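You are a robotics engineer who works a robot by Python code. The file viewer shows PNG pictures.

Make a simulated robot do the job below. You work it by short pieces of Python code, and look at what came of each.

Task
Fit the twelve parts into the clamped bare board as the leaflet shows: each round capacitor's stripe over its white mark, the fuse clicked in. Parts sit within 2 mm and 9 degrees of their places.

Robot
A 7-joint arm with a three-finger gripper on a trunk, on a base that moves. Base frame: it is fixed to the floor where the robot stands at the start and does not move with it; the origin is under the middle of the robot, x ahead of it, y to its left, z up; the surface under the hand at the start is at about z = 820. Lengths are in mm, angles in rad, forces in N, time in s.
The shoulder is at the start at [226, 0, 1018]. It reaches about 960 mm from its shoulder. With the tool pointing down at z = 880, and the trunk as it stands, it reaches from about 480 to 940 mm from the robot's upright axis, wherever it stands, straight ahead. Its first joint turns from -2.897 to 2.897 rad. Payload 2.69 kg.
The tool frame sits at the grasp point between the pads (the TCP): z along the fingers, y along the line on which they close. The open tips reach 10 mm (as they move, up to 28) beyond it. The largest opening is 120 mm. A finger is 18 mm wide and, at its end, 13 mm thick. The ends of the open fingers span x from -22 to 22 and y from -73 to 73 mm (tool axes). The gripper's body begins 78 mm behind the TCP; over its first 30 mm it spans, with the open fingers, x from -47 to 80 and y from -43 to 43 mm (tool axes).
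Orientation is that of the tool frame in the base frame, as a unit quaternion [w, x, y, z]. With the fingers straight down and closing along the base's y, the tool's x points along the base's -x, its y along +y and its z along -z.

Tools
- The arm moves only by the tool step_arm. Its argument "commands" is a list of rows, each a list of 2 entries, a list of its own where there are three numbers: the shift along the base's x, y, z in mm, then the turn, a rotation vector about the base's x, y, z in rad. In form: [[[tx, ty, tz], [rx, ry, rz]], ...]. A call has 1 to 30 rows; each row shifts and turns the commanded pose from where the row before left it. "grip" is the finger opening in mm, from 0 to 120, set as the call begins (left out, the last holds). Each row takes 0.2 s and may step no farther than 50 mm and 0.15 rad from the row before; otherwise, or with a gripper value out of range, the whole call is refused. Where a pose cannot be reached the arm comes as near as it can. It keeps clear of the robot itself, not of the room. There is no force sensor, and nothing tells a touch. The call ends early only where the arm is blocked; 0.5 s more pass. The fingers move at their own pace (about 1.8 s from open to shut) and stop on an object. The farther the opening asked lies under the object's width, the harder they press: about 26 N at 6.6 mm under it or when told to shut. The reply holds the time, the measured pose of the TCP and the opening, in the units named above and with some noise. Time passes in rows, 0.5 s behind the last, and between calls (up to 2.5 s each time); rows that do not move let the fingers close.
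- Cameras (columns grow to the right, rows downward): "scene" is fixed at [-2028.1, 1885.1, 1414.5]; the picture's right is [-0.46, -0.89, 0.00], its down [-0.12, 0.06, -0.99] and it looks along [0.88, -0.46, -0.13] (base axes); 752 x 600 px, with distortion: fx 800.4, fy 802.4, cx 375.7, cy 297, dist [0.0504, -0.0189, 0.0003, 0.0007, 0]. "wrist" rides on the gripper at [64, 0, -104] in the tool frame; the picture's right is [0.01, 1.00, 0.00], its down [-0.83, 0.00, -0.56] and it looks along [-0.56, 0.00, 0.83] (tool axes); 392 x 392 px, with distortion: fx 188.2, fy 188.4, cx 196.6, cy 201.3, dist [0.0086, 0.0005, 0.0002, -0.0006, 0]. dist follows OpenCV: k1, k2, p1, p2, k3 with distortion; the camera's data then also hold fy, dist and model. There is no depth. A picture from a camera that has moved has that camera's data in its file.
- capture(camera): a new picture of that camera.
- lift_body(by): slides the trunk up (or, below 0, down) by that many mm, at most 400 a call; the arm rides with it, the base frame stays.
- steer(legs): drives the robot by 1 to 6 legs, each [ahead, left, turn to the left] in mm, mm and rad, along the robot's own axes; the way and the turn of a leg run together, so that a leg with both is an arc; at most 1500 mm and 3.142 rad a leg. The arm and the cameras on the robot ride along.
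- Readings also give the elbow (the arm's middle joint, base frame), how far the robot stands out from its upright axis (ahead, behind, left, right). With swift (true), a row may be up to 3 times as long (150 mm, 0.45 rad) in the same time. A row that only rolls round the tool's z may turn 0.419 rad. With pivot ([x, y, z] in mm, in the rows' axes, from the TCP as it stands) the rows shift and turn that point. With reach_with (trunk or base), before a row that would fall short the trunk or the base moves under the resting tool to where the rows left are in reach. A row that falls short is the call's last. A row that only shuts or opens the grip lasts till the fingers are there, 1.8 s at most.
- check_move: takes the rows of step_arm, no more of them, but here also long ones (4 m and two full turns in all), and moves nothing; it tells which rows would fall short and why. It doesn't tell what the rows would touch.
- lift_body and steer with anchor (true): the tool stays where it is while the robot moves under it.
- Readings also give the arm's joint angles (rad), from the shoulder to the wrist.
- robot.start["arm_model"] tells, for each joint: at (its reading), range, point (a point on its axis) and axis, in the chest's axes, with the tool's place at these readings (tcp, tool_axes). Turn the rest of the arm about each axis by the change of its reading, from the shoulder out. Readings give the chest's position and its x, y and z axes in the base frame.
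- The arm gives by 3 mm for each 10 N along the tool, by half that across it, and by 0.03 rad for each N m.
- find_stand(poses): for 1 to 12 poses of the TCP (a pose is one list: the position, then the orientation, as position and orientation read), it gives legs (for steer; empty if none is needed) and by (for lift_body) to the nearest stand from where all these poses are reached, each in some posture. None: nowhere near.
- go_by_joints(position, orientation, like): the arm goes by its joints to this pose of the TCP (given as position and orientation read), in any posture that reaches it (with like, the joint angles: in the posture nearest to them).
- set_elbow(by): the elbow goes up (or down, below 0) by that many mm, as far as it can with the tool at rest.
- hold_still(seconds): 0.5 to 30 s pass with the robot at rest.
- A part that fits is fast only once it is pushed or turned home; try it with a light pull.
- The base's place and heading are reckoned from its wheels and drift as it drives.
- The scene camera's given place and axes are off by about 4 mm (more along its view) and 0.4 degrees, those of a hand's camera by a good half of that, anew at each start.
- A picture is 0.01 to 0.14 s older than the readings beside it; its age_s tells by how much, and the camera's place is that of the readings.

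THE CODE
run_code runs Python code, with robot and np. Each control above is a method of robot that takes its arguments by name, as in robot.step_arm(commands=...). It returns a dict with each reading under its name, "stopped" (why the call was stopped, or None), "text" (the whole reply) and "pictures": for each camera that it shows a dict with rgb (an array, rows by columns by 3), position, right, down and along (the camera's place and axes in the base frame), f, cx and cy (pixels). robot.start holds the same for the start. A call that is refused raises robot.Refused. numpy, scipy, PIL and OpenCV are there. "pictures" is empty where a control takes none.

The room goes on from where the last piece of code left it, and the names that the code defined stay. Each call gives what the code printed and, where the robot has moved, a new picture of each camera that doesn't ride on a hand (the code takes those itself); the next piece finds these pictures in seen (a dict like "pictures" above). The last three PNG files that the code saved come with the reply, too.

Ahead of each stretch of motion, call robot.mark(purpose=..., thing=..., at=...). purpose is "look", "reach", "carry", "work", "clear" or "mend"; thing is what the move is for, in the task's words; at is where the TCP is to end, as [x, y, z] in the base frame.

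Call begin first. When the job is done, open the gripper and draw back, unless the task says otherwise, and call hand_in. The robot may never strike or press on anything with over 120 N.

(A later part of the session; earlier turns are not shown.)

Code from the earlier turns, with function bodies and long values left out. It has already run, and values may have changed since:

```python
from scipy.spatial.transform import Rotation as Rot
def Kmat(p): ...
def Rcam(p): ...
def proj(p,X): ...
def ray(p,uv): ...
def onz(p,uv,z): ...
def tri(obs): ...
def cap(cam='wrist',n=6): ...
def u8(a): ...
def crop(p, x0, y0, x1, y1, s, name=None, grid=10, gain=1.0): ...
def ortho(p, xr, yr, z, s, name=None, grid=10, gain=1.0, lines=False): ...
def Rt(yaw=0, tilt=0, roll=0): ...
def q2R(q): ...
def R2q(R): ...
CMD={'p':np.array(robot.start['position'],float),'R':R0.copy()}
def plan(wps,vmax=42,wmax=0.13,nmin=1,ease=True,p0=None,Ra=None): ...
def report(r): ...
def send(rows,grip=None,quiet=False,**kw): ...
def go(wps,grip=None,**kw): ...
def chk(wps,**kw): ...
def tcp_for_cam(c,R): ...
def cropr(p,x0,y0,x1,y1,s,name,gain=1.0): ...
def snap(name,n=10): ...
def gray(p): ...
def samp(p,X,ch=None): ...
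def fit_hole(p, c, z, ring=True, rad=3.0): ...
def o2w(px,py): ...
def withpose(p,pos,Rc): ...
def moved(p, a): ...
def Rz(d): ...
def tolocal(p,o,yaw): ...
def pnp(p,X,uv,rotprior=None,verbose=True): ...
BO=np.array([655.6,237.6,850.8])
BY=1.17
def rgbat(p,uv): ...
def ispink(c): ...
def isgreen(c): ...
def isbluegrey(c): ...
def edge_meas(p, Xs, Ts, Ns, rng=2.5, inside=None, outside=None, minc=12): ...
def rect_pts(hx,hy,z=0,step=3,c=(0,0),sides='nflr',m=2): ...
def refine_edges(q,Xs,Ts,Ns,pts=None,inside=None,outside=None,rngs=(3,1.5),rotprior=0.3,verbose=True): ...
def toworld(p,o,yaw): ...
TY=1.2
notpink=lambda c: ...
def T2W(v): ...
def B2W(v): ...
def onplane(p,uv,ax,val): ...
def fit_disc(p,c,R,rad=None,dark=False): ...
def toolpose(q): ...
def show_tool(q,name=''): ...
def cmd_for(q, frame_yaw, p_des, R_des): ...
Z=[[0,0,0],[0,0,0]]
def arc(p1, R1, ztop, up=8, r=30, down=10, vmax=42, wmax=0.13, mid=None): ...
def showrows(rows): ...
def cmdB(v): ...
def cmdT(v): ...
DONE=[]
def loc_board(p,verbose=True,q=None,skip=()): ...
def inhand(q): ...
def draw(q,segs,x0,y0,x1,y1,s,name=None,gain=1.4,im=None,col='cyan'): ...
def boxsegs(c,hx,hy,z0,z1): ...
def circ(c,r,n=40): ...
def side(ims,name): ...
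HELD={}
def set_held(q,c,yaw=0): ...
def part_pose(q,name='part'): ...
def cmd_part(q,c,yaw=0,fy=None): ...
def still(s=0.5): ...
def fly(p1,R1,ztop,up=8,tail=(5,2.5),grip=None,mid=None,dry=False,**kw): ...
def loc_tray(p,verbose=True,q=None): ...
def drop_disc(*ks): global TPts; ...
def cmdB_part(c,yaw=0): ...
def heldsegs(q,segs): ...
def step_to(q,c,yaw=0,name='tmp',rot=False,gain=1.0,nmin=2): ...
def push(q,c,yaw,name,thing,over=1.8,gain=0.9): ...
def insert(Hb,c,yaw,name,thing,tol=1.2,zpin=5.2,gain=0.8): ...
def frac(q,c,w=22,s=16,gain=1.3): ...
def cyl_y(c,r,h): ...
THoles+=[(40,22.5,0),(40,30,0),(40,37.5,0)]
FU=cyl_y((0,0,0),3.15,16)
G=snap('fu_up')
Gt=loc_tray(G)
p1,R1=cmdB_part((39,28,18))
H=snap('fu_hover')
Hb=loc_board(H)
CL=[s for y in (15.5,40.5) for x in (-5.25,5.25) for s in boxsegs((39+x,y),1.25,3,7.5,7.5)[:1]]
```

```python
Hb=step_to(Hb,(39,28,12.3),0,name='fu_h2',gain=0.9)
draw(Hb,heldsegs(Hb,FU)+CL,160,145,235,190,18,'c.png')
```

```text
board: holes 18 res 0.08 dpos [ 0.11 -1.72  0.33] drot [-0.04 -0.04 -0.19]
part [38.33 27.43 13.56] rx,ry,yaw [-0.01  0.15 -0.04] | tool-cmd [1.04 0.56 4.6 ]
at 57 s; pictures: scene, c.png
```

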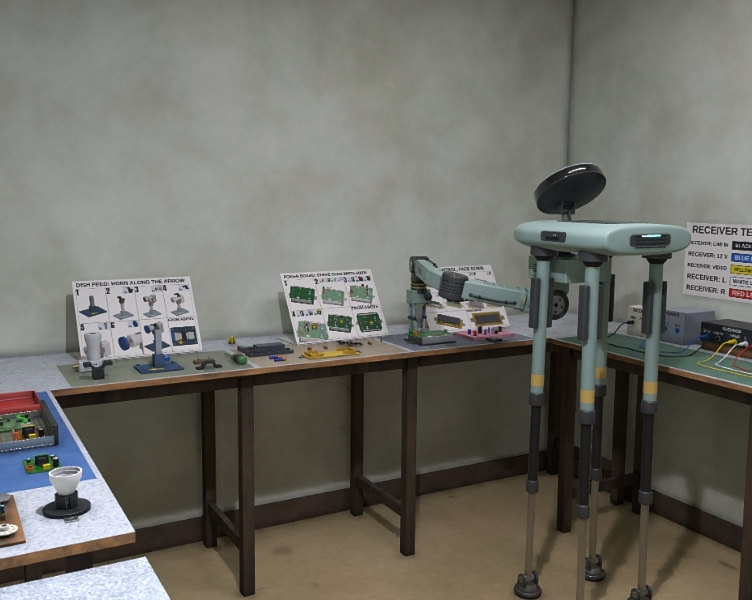

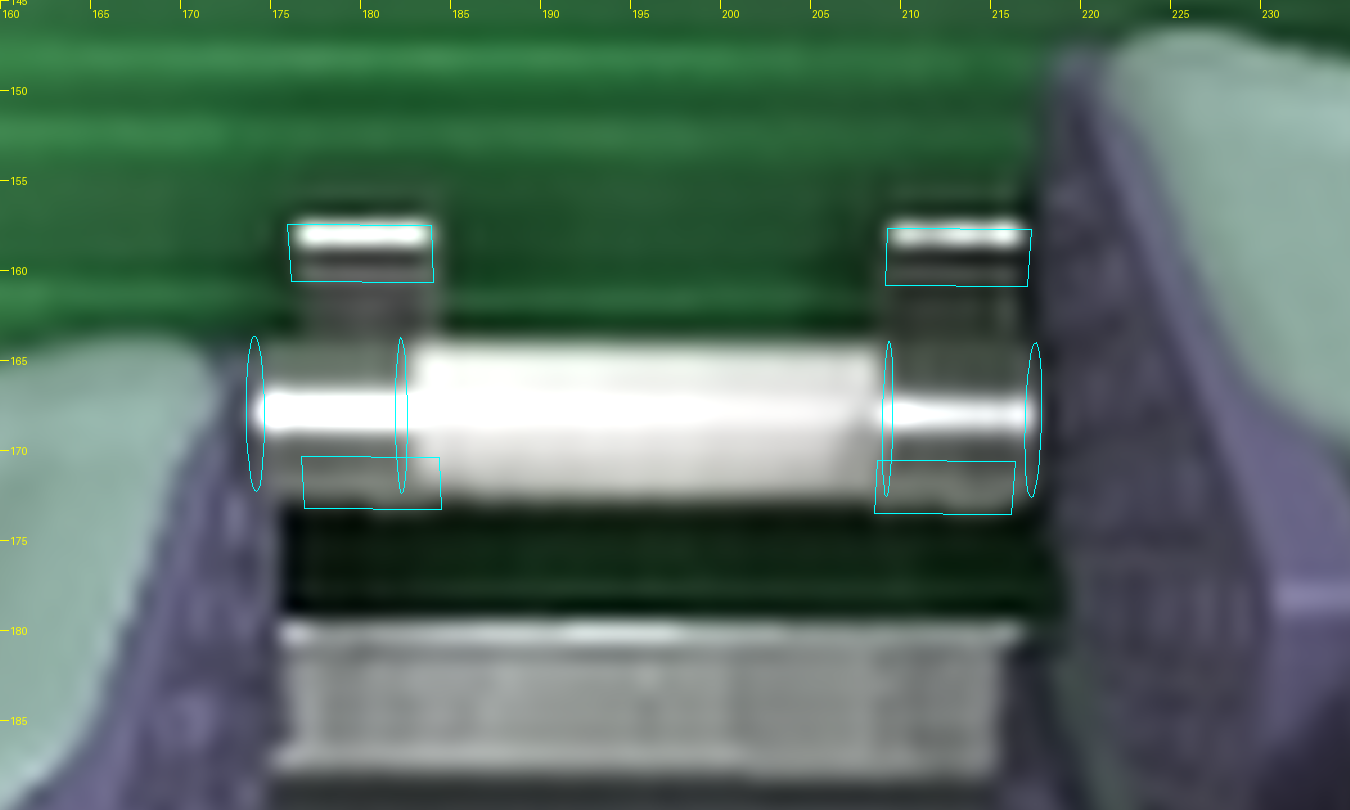

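```python
robot.mark(purpose='work',thing='fuse',at=[float(x) for x in CMD['p']-[0,0,6]])
Hb=step_to(Hb,(39,28,8.8),0,name='fu_h3',gain=0.9)
draw(Hb,heldsegs(Hb,FU)+CL,160,145,235,190,18,'c.png')
```

```text
board: holes 20 res 0.09 dpos [-0.19  0.22 -0.49] drot [-0.09 -0.02 -0.22]
part [38.42 27.44 10.27] rx,ry,yaw [-0.12  0.22 -0.01] | tool-cmd [0.62 0.11 6.04]
at 58 s; pictures: scene, c.png
```

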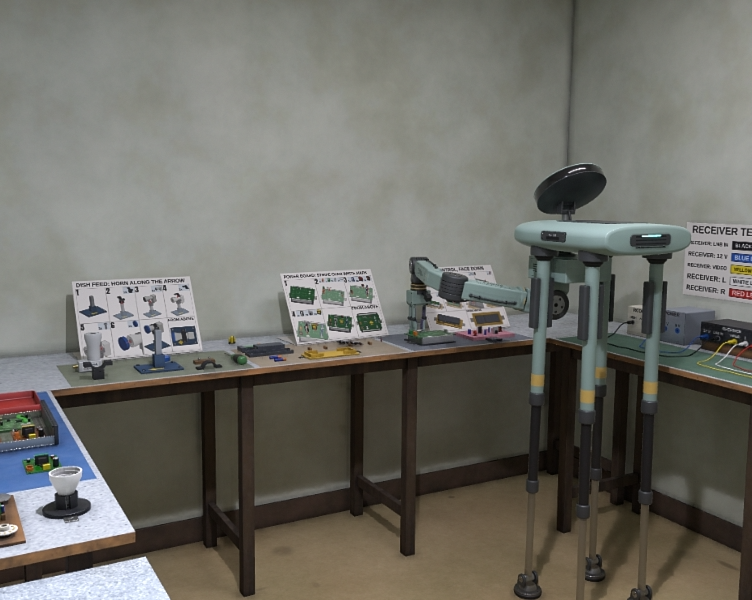

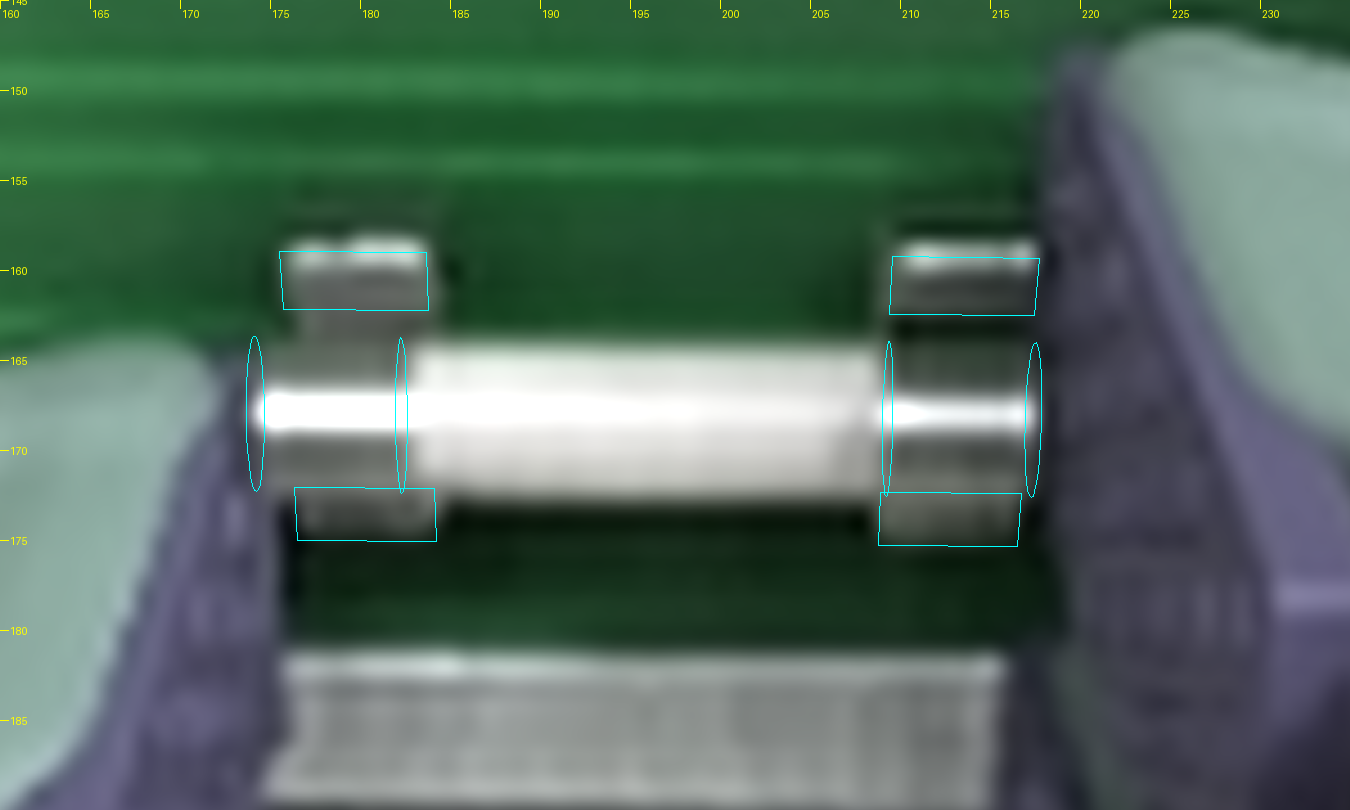

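```python
r=send([[[0.5,0.6,-1.5],[0,0,0]],[[0,0,-2.0],[0,0,0]],Z])
H=snap('fu_h4');Hb=loc_board(H);c,Rp=part_pose(Hb)
draw(Hb,heldsegs(Hb,FU)+CL,160,145,235,190,18,'c.png')
```

```text
t 58.6 pos [699.7, 268.1, 882.7] err [-0.6  1.5  4.8] rot err deg [-0.23  0.37  0.1 ] gap 32.1 stop None
  q [-1.328, 1.731, 1.478, 1.595, -1.738, -1.653, -0.307] elbow [341.6, 338.4, 1081.7] base [1.2, -1.2, -0.001] chest [124.4, 0.4, 1019.3]
board: holes 19 res 0.08 dpos [ 0.23 -0.42 -0.49] drot [-0.06 -0.07 -0.06]
part [38.43 27.97  7.45] rx,ry,yaw [-0.14  0.24  0.  ] | tool-cmd [0.13 0.06 6.72]
at 59 s; pictures: scene, c.png
```

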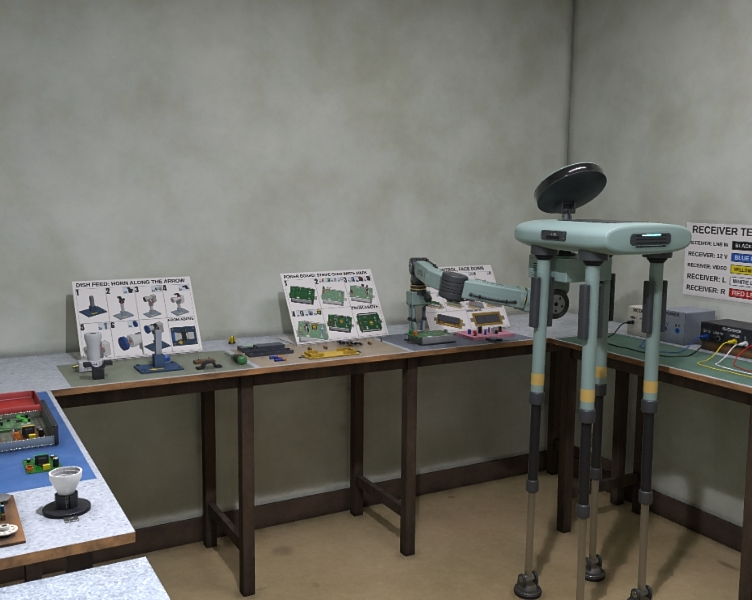

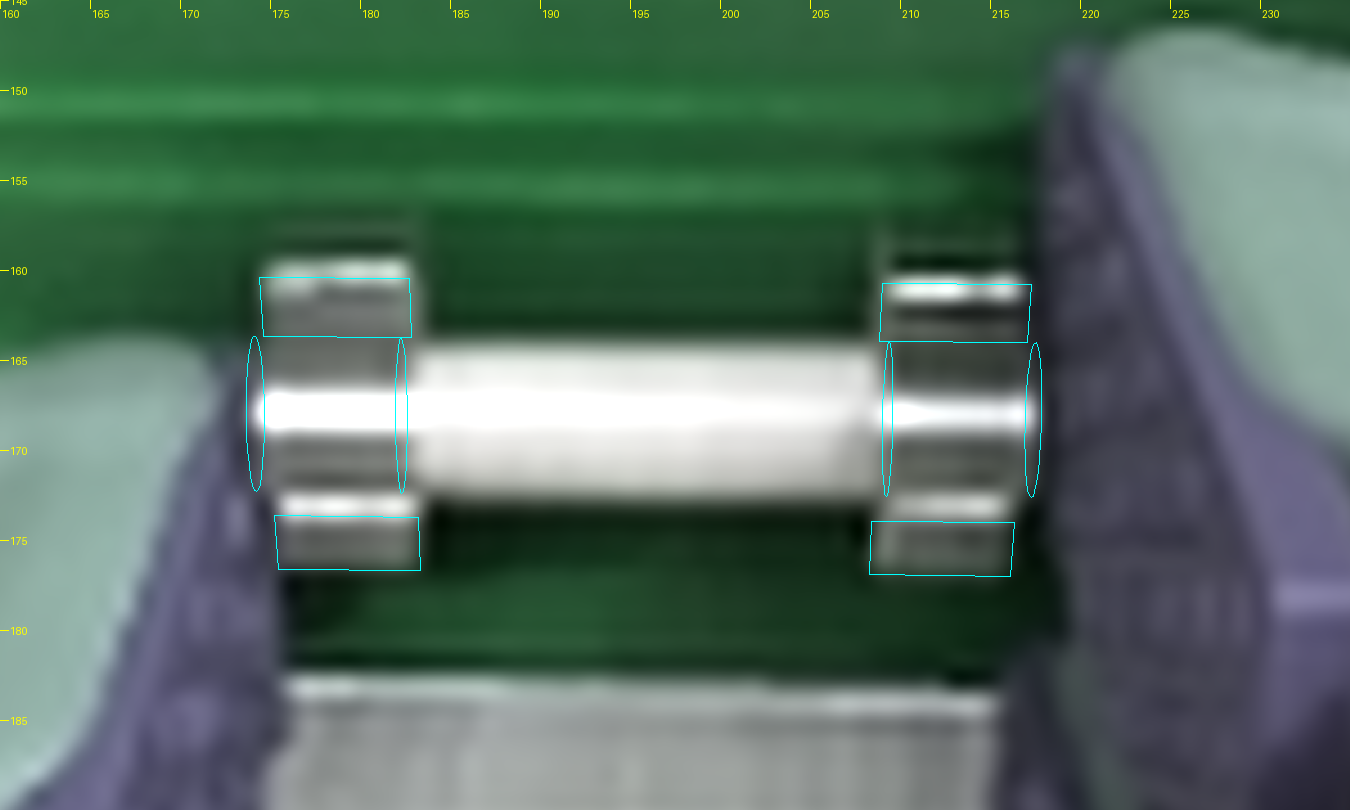

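```python
r=send([[[0,0,-1.5],[0,0,0]],[[0,0,-1.5],[0,0,0]],Z],quiet=True)
H=snap('fu_h5');Hb=loc_board(H);c,Rp=part_pose(Hb)
a_=draw(Hb,heldsegs(Hb,FU)+CL,168,152,224,184,14)
p,R=toolpose(Hb); off=(p-Rz(BY).T@(H['cmd_p']-BO))[2]; print('offset',off)
side([a_],'c.png')
```

```text
board: holes 19 res 0.08 dpos [ 0.18 -0.41 -0.56] drot [-0.06 -0.09 -0.05]
part [38.45 27.98  7.37] rx,ry,yaw [-0.1   0.25 -0.  ] | tool-cmd [0.15 0.05 9.65]
offset 9.64535051770375
at 59 s; pictures: scene, c.png
```

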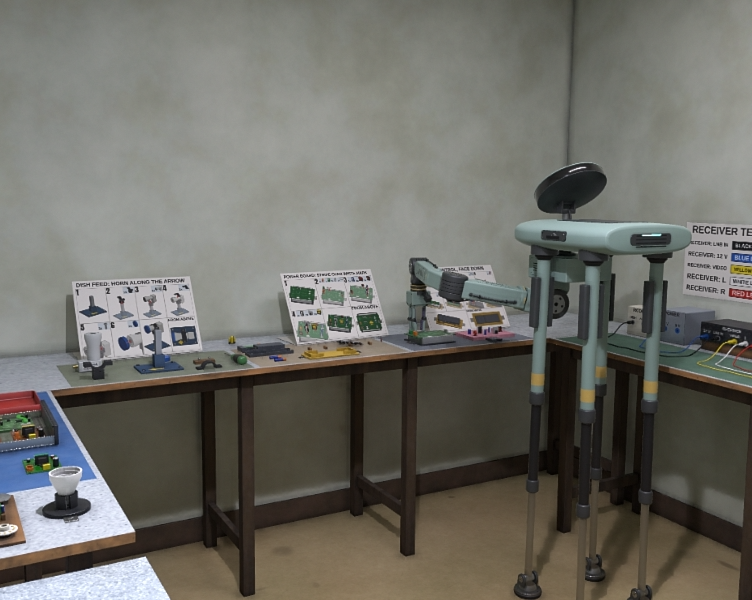

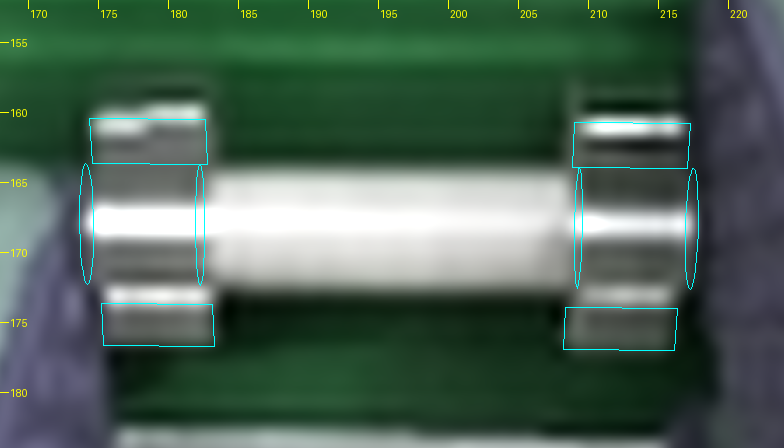

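```python
r=send([[[0,0,4],[0,0,0]],[[0,0,3],[0,0,0]],[[0,0,1.3],[0,0,0]],Z],quiet=True)
H=snap('fu_pull');Hb=loc_board(H);c,Rp=part_pose(Hb)
side([draw(Hb,heldsegs(Hb,FU)+CL,168,152,224,184,14)],'c.png')
```

```text
board: holes 19 res 0.07 dpos [-0.27 -1.32  0.73] drot [ 0.04 -0.01 -0.1 ]
part [38.46 28.02  7.65] rx,ry,yaw [-0.19  0.45 -0.02] | tool-cmd [0.25 0.13 1.6 ]
at 60 s; pictures: scene, c.png
```

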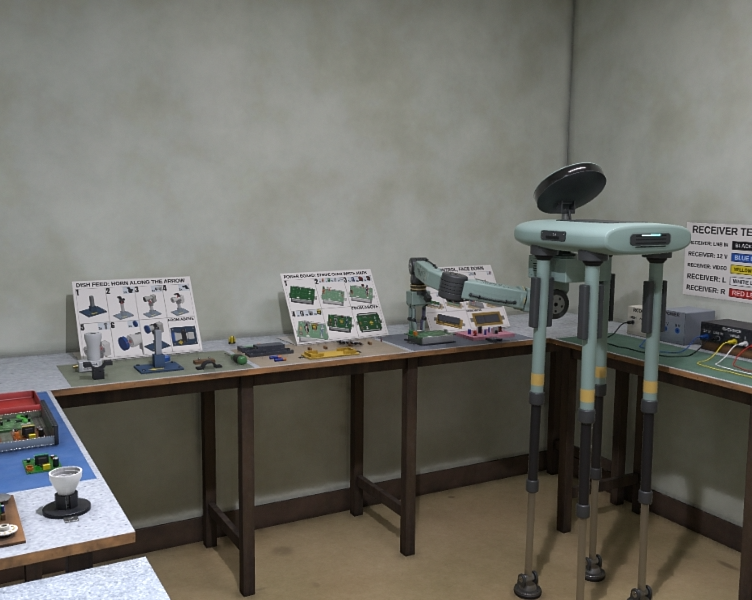

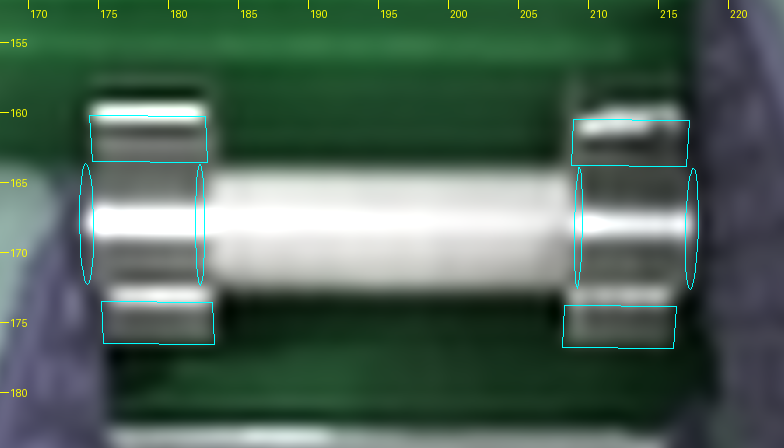

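```python
r=send([[[0,0,1.1],[0,0,0]],Z],quiet=True)
H=snap('fu_pull2');Hb=loc_board(H);c,Rp=part_pose(Hb)
side([draw(Hb,heldsegs(Hb,FU)+CL,168,152,224,184,14)],'c.png')
```

```text
board: holes 19 res 0.07 dpos [-0.22 -1.33  0.81] drot [ 0.05 -0.01 -0.1 ]
part [38.46 28.02  7.66] rx,ry,yaw [-0.19  0.43 -0.02] | tool-cmd [0.24 0.13 0.51]
at 61 s; pictures: scene, c.png
```

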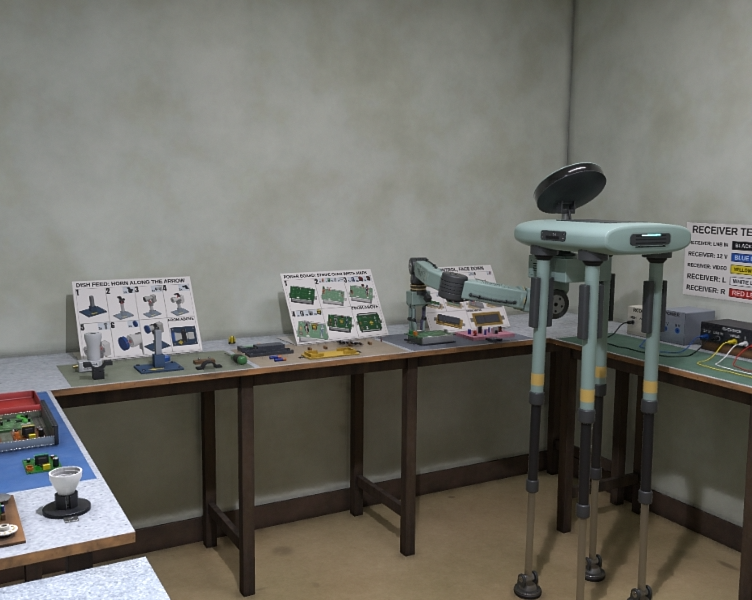

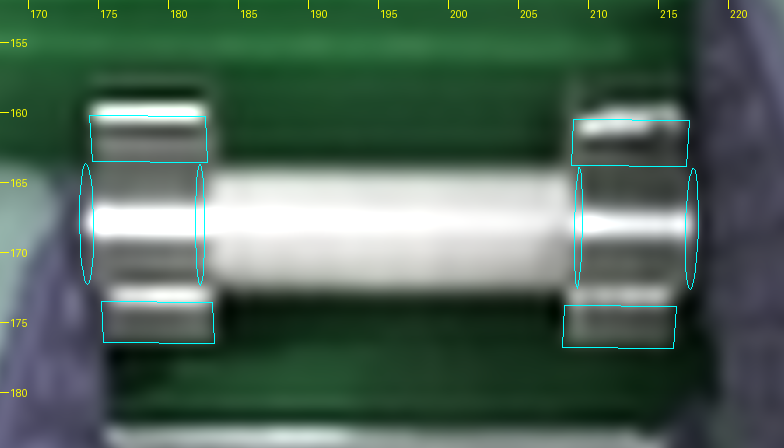

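```python
robot.mark(purpose='clear',thing='fuse',at=[float(x) for x in CMD['p']+[0,0,20]])
r=send([[[0,0,-2.0],[0,0,0]],Z],grip=38)
H=snap('fu_open');FUo=loc_board(H);show_tool(FUo)
draw(FUo,[s+[38.7,28,7.5] for s in FU],160,140,235,195,14,'b.png')
OFFT=np.array([1.2,-1.3,3.8])
robot.mark(purpose='reach',thing='blue capacitor',at=[float(x) for x in cmdT((0,-25.7,36))])
r=fly(cmdT((0,-25.7,53)),Rt(TY),910,up=12,grip=23)
G=snap('bB_h');Gt=loc_tray(G);show_tool(Gt)
def capsegs(r,h,rd,ang=180):
    a=np.radians(ang); return [circ((0,0,0),r),circ((0,0,h),r),circ((0,0,h),rd),np.array([[0,0,h],[r*np.cos(a),r*np.sin(a),h],[r*np.cos(a),r*np.sin(a),0]])]
draw(Gt,[s+[0,-25,0] for s in capsegs(6.25,21,3.6)],160,135,235,205,14,'c.png')
```

```text
t 61.4 pos [699.9, 269.8, 882.3] err [-0.4  3.2 -0. ] rot err deg [ 0.  -0.2  0.1] gap 38.1 stop None
  q [-1.333, 1.73, 1.471, 1.602, -1.731, -1.651, -0.309] elbow [341.7, 338.2, 1078.8] base [1.3, -1.2, -0.001] chest [125.5, -0.1, 1018.8]
board: holes 19 res 0.07 dpos [0.13 0.26 0.57] drot [-0.03  0.1  -0.14]
 tool [46.44 29.01 34.21] tip [46.82 28.97  6.22] rx,ry,yaw [-0.09 -0.79  0.09]
13 [[700, 267, 894], [699, 254, 908], [694, 214, 910], [689, 174, 910], [685, 134, 910], [680, 95, 910], [675, 55, 910], [670, 15, 910], [665, -25, 910], [662, -55, 902], [662, -58, 891], [662, -58, 886], [662, -58, 884]]
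t 64.3 pos [662.2, -57.4, 884.3] err [0.7 1.  0.6] rot err deg [-0.11 -0.23  0.06] gap 23.4 stop None
  q [-0.901, 1.834, 1.47, 1.997, -1.848, -1.548, -1.126] elbow [467.6, 250.0, 1114.2] base [1.3, -1.2, -0.001] chest [125.8, -0.4, 1019.2]
tray: edges 149 holes 7 discs 4 res 0.09 dpos [-0.51 -3.15  0.15] drot [ 0.07 -0.18 -0.09] tool-cmd [ 0.67 -2.    2.91]
 tool [ -0.53 -26.4   52.11] tip [ -0.35 -26.41  24.12] rx,ry,yaw [-0.01 -0.37 -0.19]
at 64 s; pictures: scene, b.png, c.png
```

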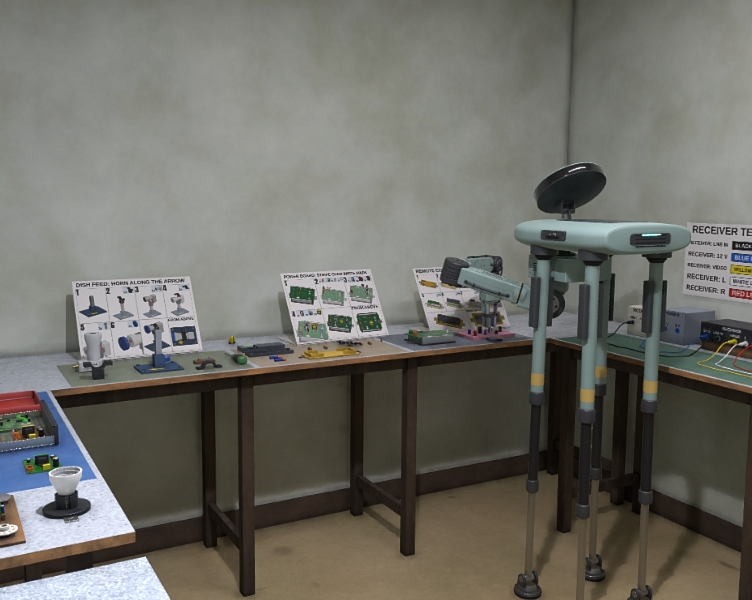

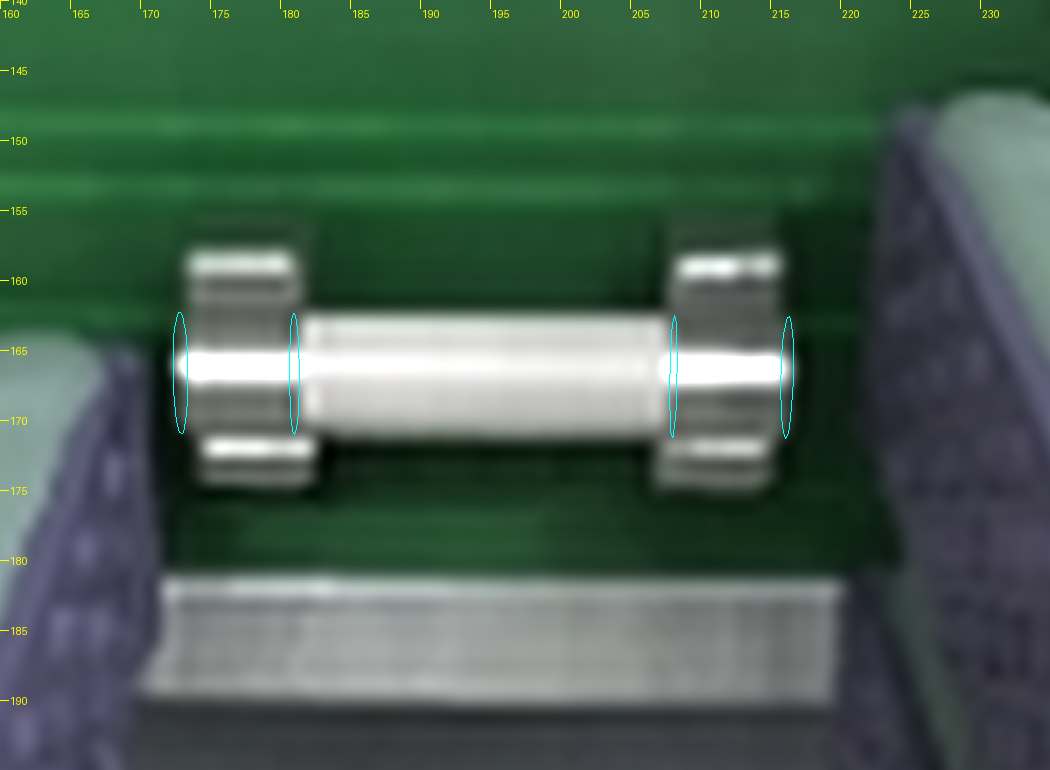

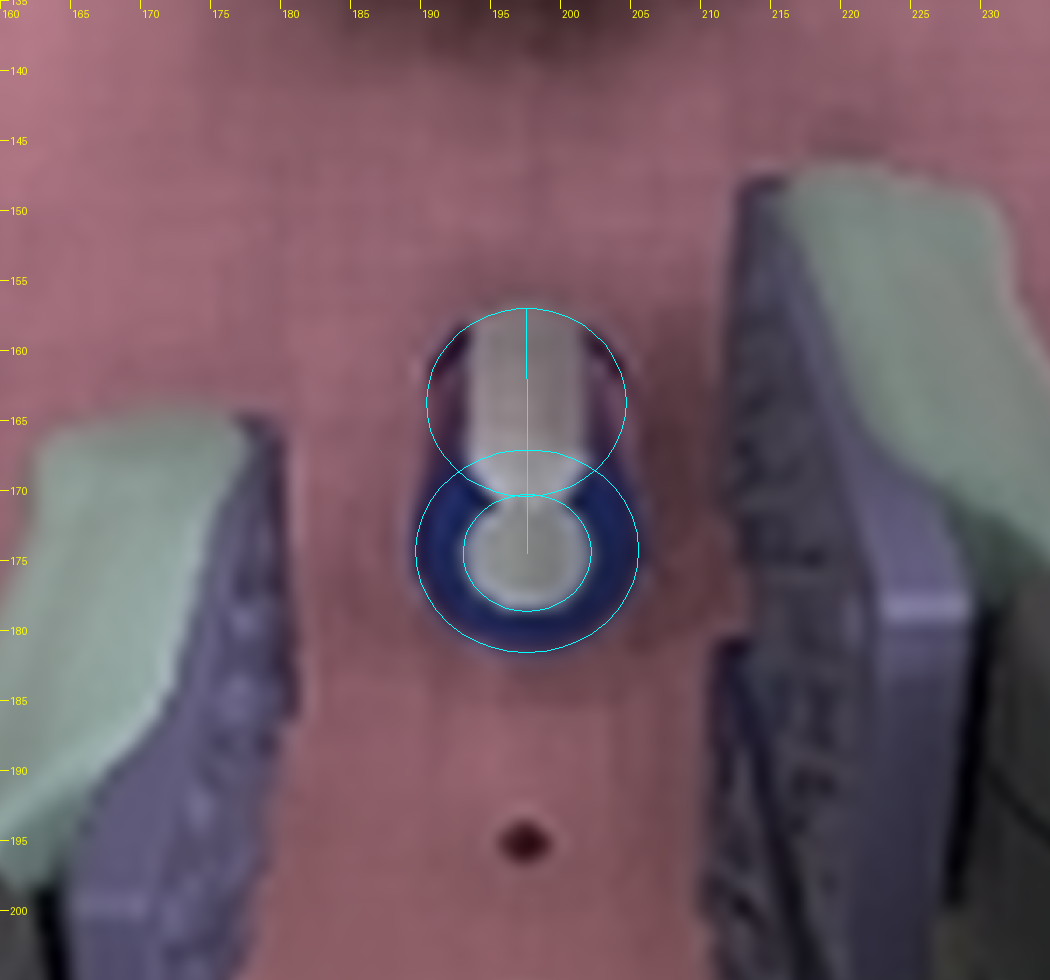

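```python
def stripe(q,c,r0=4.0,r1=5.8):
    a=np.radians(np.arange(0,360,2.)); v=0
    for r in np.linspace(r0,r1,4):
        X=np.array(c)+np.c_[r*np.cos(a),r*np.sin(a),0*a]; v=v+rgbat(q,proj(q,X))[:,:2].mean(1)
    v=v-np.median(v); m=np.convolve(np.r_[v,v,v],np.ones(25)/25,'same')[180:360]; j=m.argmax(); v=np.roll(v,90-j); th=v[80:101].mean()*0.5
    l=90
    while v[l]>th: l-=1
    h=90
    while v[h]>th: h+=1
    lo=l+(th-v[l])/(v[l+1]-v[l]); hi=h-(th-v[h])/(v[h-1]-v[h])
    return round(((lo+hi)/2-90+j)*2,1),round((hi-lo)*2,1)
def descend_grasp(Gt,tgt,yaw,name,tol=(0.9,1.2),grip=0):
    pc,Rc=cmd_for(Gt,TY,tgt,Rt(yaw))
    r=send(plan([(pc,Rc)],vmax=9)+[Z],quiet=True)
    G=snap(name+'_pre');Gt=loc_tray(G);p,R=show_tool(Gt,'pre')
    e=Rz(yaw).T@(p+28*R[:,2]-np.array(tgt))
    if abs(e[0])>tol[0] or abs(e[1])>tol[1]:
        d=-Rz(TY)@Rz(yaw)@np.r_[e[:2],0]; print('trim',np.round(d,2))
        r=send([[[float(d[0]),float(d[1]),-0.5],[0,0,0]],Z],grip=grip)
    else: r=send([Z],grip=grip)
    G=snap(name+'_grip');Gt=loc_tray(G);show_tool(Gt,'grip');return Gt
print(stripe(Gt,(0,-25,21)))
drop_disc('blueB')
Gt=descend_grasp(Gt,(0,-25.7,35),0,'bB')
d_=fit_disc(Gt,(0,-25,21),3.6);print(d_,stripe(Gt,np.r_[d_[0],21]))
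draw(Gt,[s+np.r_[d_[0],0] for s in capsegs(6.4,21,3.6)],170,150,225,205,18,'c.png')
```

```text
(np.float64(180.1), np.float64(62.8))
tray: edges 120 holes 6 discs 3 res 0.05 dpos [-0.09 -2.11  0.59] drot [ 0.01 -0.09 -0.18] tool-cmd [ 0.99 -2.3   4.29]
pre tool [  0.32 -26.    36.38] tip [  0.29 -25.88   8.38] rx,ry,yaw [ 0.25  0.05 -0.17]
t 66.4 pos [662.4, -56.6, 869.4] err [0.4 1.1 2.8] rot err deg [-0.46 -0.04 -0.24] gap 11.5 stop None
  q [-0.897, 1.808, 1.496, 1.997, -1.827, -1.538, -1.124] elbow [472.0, 250.7, 1106.8] base [1.3, -1.2, -0.001] chest [125.8, -0.4, 1019.2]
tray: edges 118 holes 9 discs 3 res 0.06 dpos [ 0.94 -2.32 -0.41] drot [ 0.07 -0.19 -0.11] tool-cmd [ 1.02 -2.16  4.34]
grip tool [  0.35 -25.85  36.43] tip [  0.21 -25.96   8.43] rx,ry,yaw [-0.21  0.28 -0.18]
(array([  0.05689449, -25.33037178]), array([196.57834695, 183.50533838]), np.float64(0.9611569527293), np.float64(3.53940742474774)) (np.float64(182.5), np.float64(61.5))
at 66 s; pictures: scene, c.png
```

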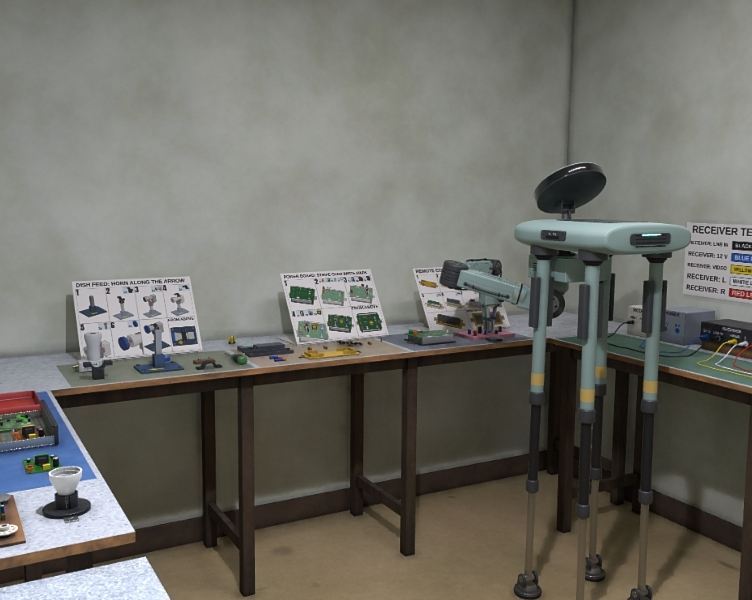

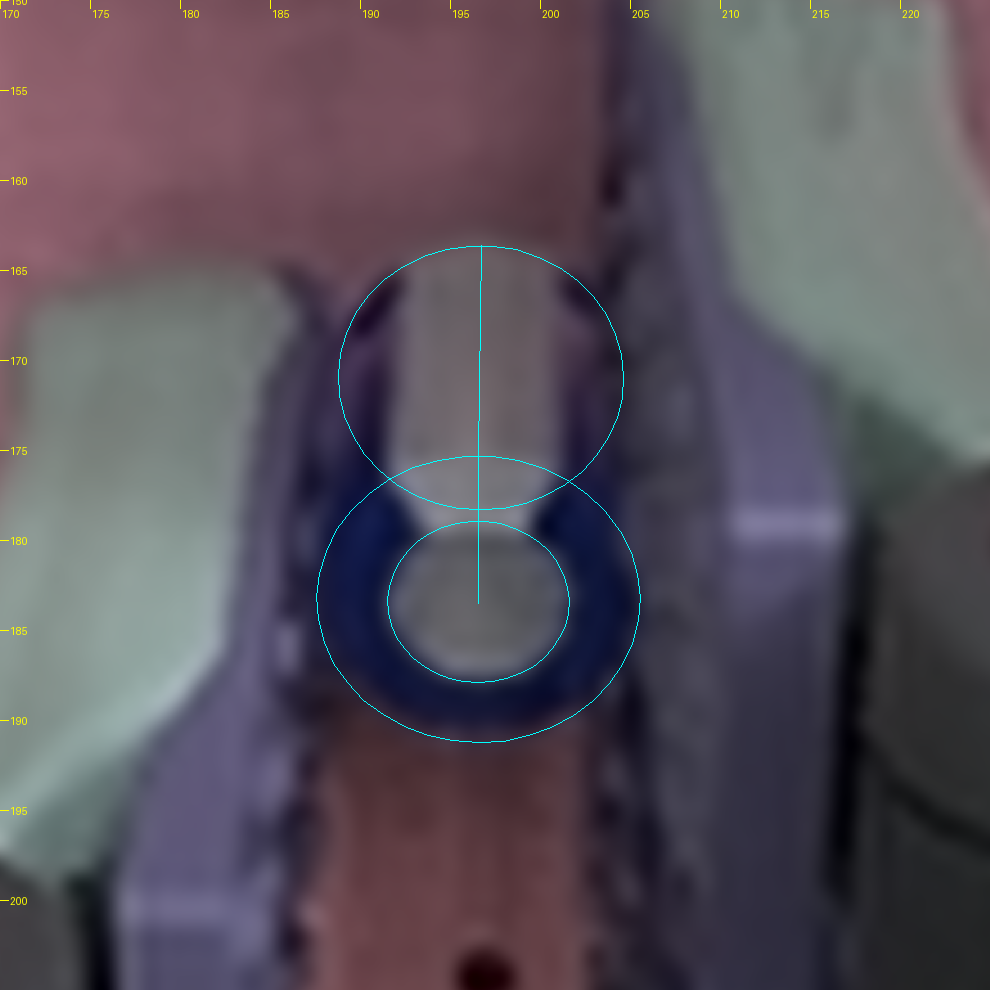

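```python
set_held(Gt,np.r_[d_[0],0],2.5)
BC=capsegs(6.4,21,3.6)
def recheck_cap(q,h=21,rd=3.6,r0=4.0,r1=5.8,update=True):
    p,R=toolpose(q); c=p+R@HELD['p']; Rp=R@HELD['R']; top=c+Rp@[0,0,h]
    d=fit_disc(q,top,rd); s=stripe(q,np.r_[d[0],top[2]],r0,r1); yaw=Rot.from_matrix(Rp).as_euler('xyz',degrees=True)[2]
    print('in hand: top shift',np.round(d[0]-top[:2],2),'fit',round(d[2],2),'stripe',s,'model',round((yaw+180)%360,1))
    return d,s
p1,R1=cmdB_part((34,-52,9))
robot.mark(purpose='carry',thing='blue capacitor',at=[float(x) for x in p1-[0,0,9]])
r=fly(p1,R1,915,up=9)
H=snap('bB_hover');Hb=loc_board(H);c,Rp=part_pose(Hb);recheck_cap(Hb)
draw(Hb,heldsegs(Hb,BC),160,135,235,205,14,'b.png')
```

```text
held [ 0.11  0.66 36.42]
12 [[662, -58, 876], [662, -58, 894], [665, -33, 915], [669, 4, 915], [673, 41, 915], [678, 78, 915], [682, 115, 915], [686, 152, 915], [689, 180, 910], [690, 186, 901], [690, 186, 896], [690, 186, 893]]
t 69.2 pos [689.9, 187.8, 895.2] err [-0.1  1.9  2. ] rot err deg [-0.36 -0.05  0.02] gap 11.5 stop None
  q [-1.283, 1.756, 1.435, 1.754, -1.787, -1.67, -0.468] elbow [360.5, 330.3, 1087.5] base [1.3, -1.2, -0.001] chest [126.0, -0.6, 1016.6]
board: holes 16 res 0.14 dpos [ 0.02 -0.13  1.67] drot [ 0.13 -0.31 -0.27]
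part [ 33.96 -51.54  10.81] rx,ry,yaw [-0.02 -0.29 -0.21] | tool-cmd [0.67 0.38 4.81]
in hand: top shift [0.06 0.07] fit 0.96 stripe (np.float64(180.1), np.float64(60.8)) model 179.8
at 69 s; pictures: scene, b.png
```

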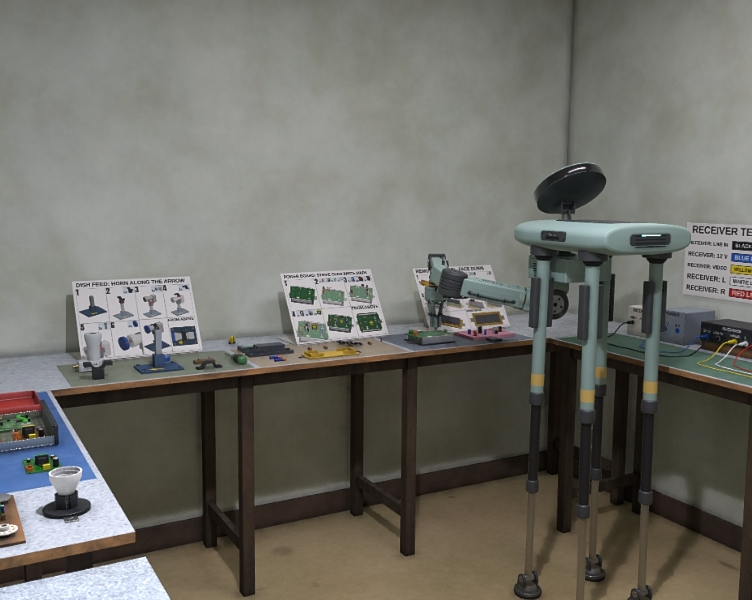

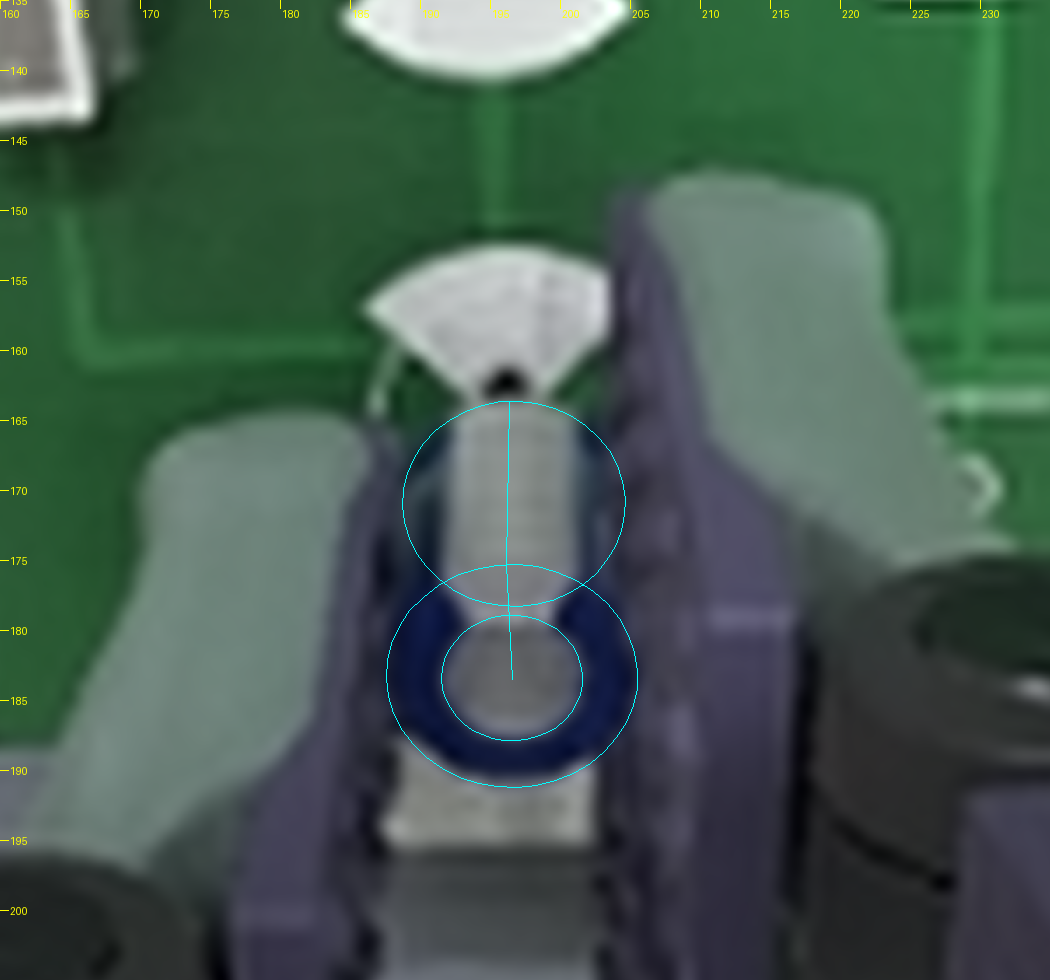

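```python
Hb=insert(Hb,(34,-52),0,'bB','blue capacitor');recheck_cap(Hb)
draw(Hb,heldsegs(Hb,BC),160,135,235,205,14,'b.png')
```

```text
board: holes 15 res 0.12 dpos [-0.4  -0.89  0.91] drot [ 0.13 -0.39 -0.23]
part [ 33.95 -51.29   5.54] rx,ry,yaw [-0.08 -0.37 -0.17] | tool-cmd [0.43 1.04 5.15]
board: holes 14 res 0.12 dpos [-0.39 -0.32 -0.57] drot [-0.08 -0.54 -0.2 ]
part [ 34.49 -52.5   -0.38] rx,ry,yaw [-0.06 -0.52 -0.18] | tool-cmd [0.62 0.51 6.57]
in hand: top shift [0.08 0.08] fit 0.96 stripe (np.float64(180.3), np.float64(60.6)) model 179.8
at 71 s; pictures: scene, b.png
```

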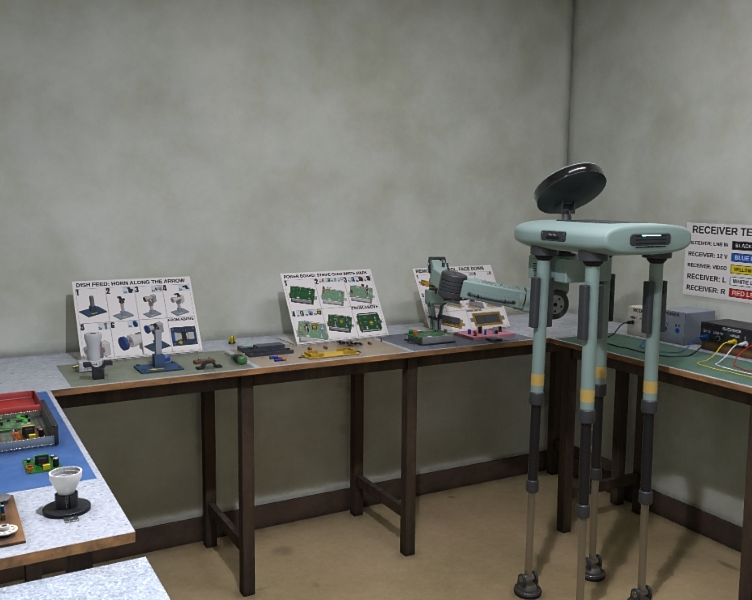

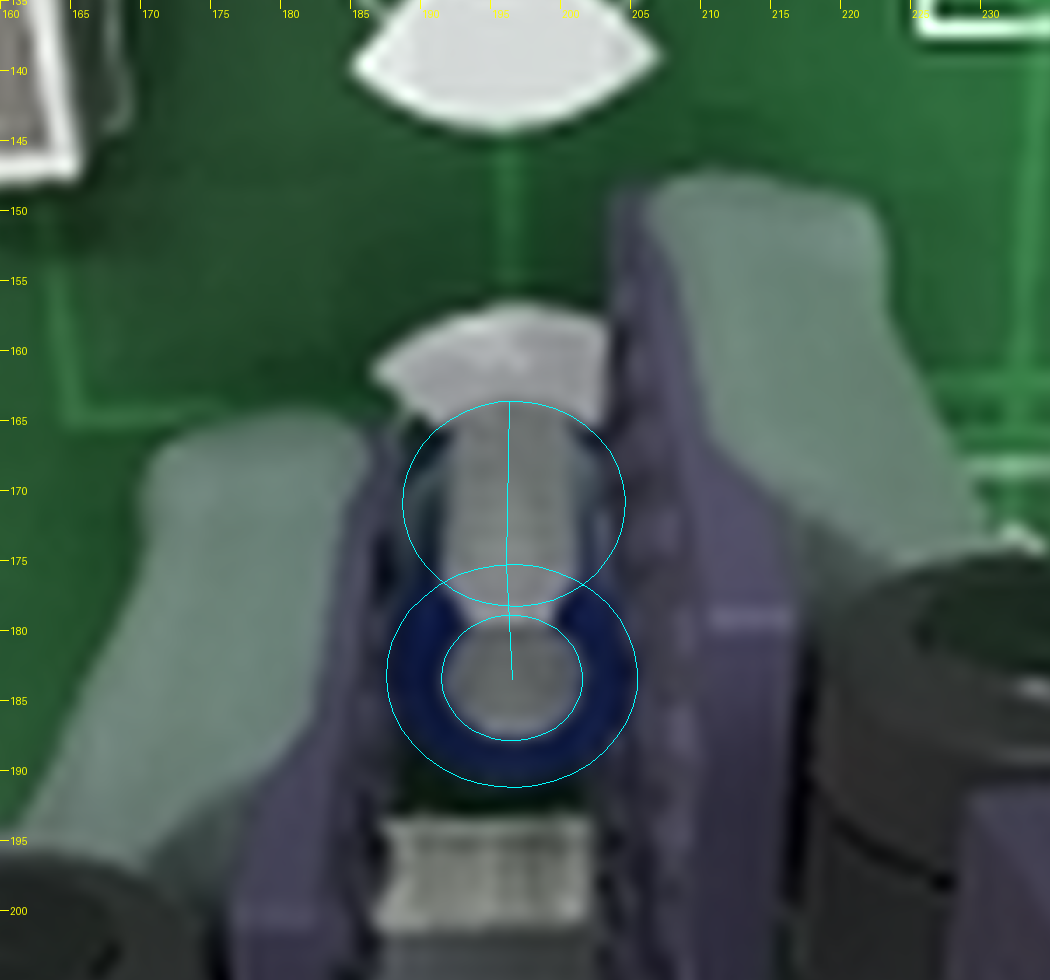

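```python
BPts=[]
def release_cap(name,c,thing,grip=22,h=21,rd=3.6,r0=4.0,r1=5.8):
    robot.mark(purpose='clear',thing=thing,at=[float(x) for x in CMD['p']+[0,0,25]])
    r=send([Z],grip=grip,quiet=True)
    H=snap(name+'_open');q=loc_board(H);show_tool(q)
    d=fit_disc(q,(c[0],c[1],h),rd); s=stripe(q,np.r_[d[0],h],r0,r1); print('released: top at',np.round(d[0],2),'fit',round(d[2],2),'stripe',s)
    return q,d,s
def fly(p1,R1,ztop,up=8,tail=(5,2.5),grip=None,mid=None,dry=False,**kw):
    rows=arc(np.array(p1)+[0,0,sum(tail)],R1,ztop,up=up,mid=mid,**kw)+[[[0,0,-float(t)],[0,0,0]] for t in tail]
    if up>15: rows=[[[0,0,up*0.35],[0,0,0]],[[0,0,up*0.65],[0,0,0]]]+rows[1:]
    showrows(rows)
    c=robot.check_move(commands=rows[:30])['text']
    if dry or 'every row is in reach' not in c: print(c); return None
    return send(rows,grip)
q,d,s=release_cap('bB',(34,-52),'blue capacitor')
draw(q,[x+[34,-52,0] for x in BC],160,135,235,205,14,'b.png')
DONE.append('b1');THoles+=[(2.5,-25,0),(-2.5,-25,0)]
if abs(s[0]-180)<5 and np.linalg.norm(d[0]-[34,-52])<1.5:
    robot.mark(purpose='reach',thing='blue capacitor',at=[float(x) for x in cmdT((-0.7,78,41))])
    r=fly(cmdT((-0.7,78,54)),Rt(TY-90),918,up=22)
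    G=snap('bC_h');Gt=loc_tray(G);show_tool(Gt);print(stripe(Gt,(0,78,21)))
    draw(Gt,[s+[0,78,0] for s in capsegs(6.4,21,3.6,270)],160,135,235,205,14,'c.png')
```

```text
board: holes 13 res 0.12 dpos [-0.95  0.54  0.04] drot [ 0.11 -0.34 -0.2 ]
 tool [ 33.7  -52.78  34.07] tip [ 33.69 -52.82   6.07] rx,ry,yaw [-0.07  0.01 -2.85]
released: top at [ 34.03 -52.31] fit 0.91 stripe (np.float64(179.1), np.float64(63.2))
18 [[690, 185, 888], [690, 185, 902], [689, 179, 913], [687, 168, 917], [684, 157, 918], [681, 145, 918], [679, 134, 918], [676, 123, 918], [674, 111, 918], [671, 100, 918], [669, 89, 918], [666, 77, 918], [663, 66, 917], [661, 55, 915], [659, 46, 904], [659, 45, 892], [659, 45, 887], [659, 45, 885]]
t 75.8 pos [658.4, 48.3, 886.3] err [-0.2  3.1  1.6] rot err deg [ 0.08 -0.08  0.26] gap 21.6 stop None
  q [-1.131, 1.717, 1.384, 2.005, -1.782, -1.676, 0.649] elbow [411.8, 305.1, 1073.9] base [1.3, -1.2, -0.001] chest [126.0, -0.6, 1016.2]
tray: edges 131 holes 3 discs 1 res 0.11 dpos [ 3.71 -1.31 -0.21] drot [-0.29 -0.02 -0.1 ] tool-cmd [1.23 0.56 3.38]
 tool [-0.67 79.86 53.58] tip [-0.57 79.71 25.58] rx,ry,yaw [  0.2   -0.31 -90.  ]
(np.float64(271.6), np.float64(64.7))
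at 76 s; pictures: scene, b.png, c.png
```

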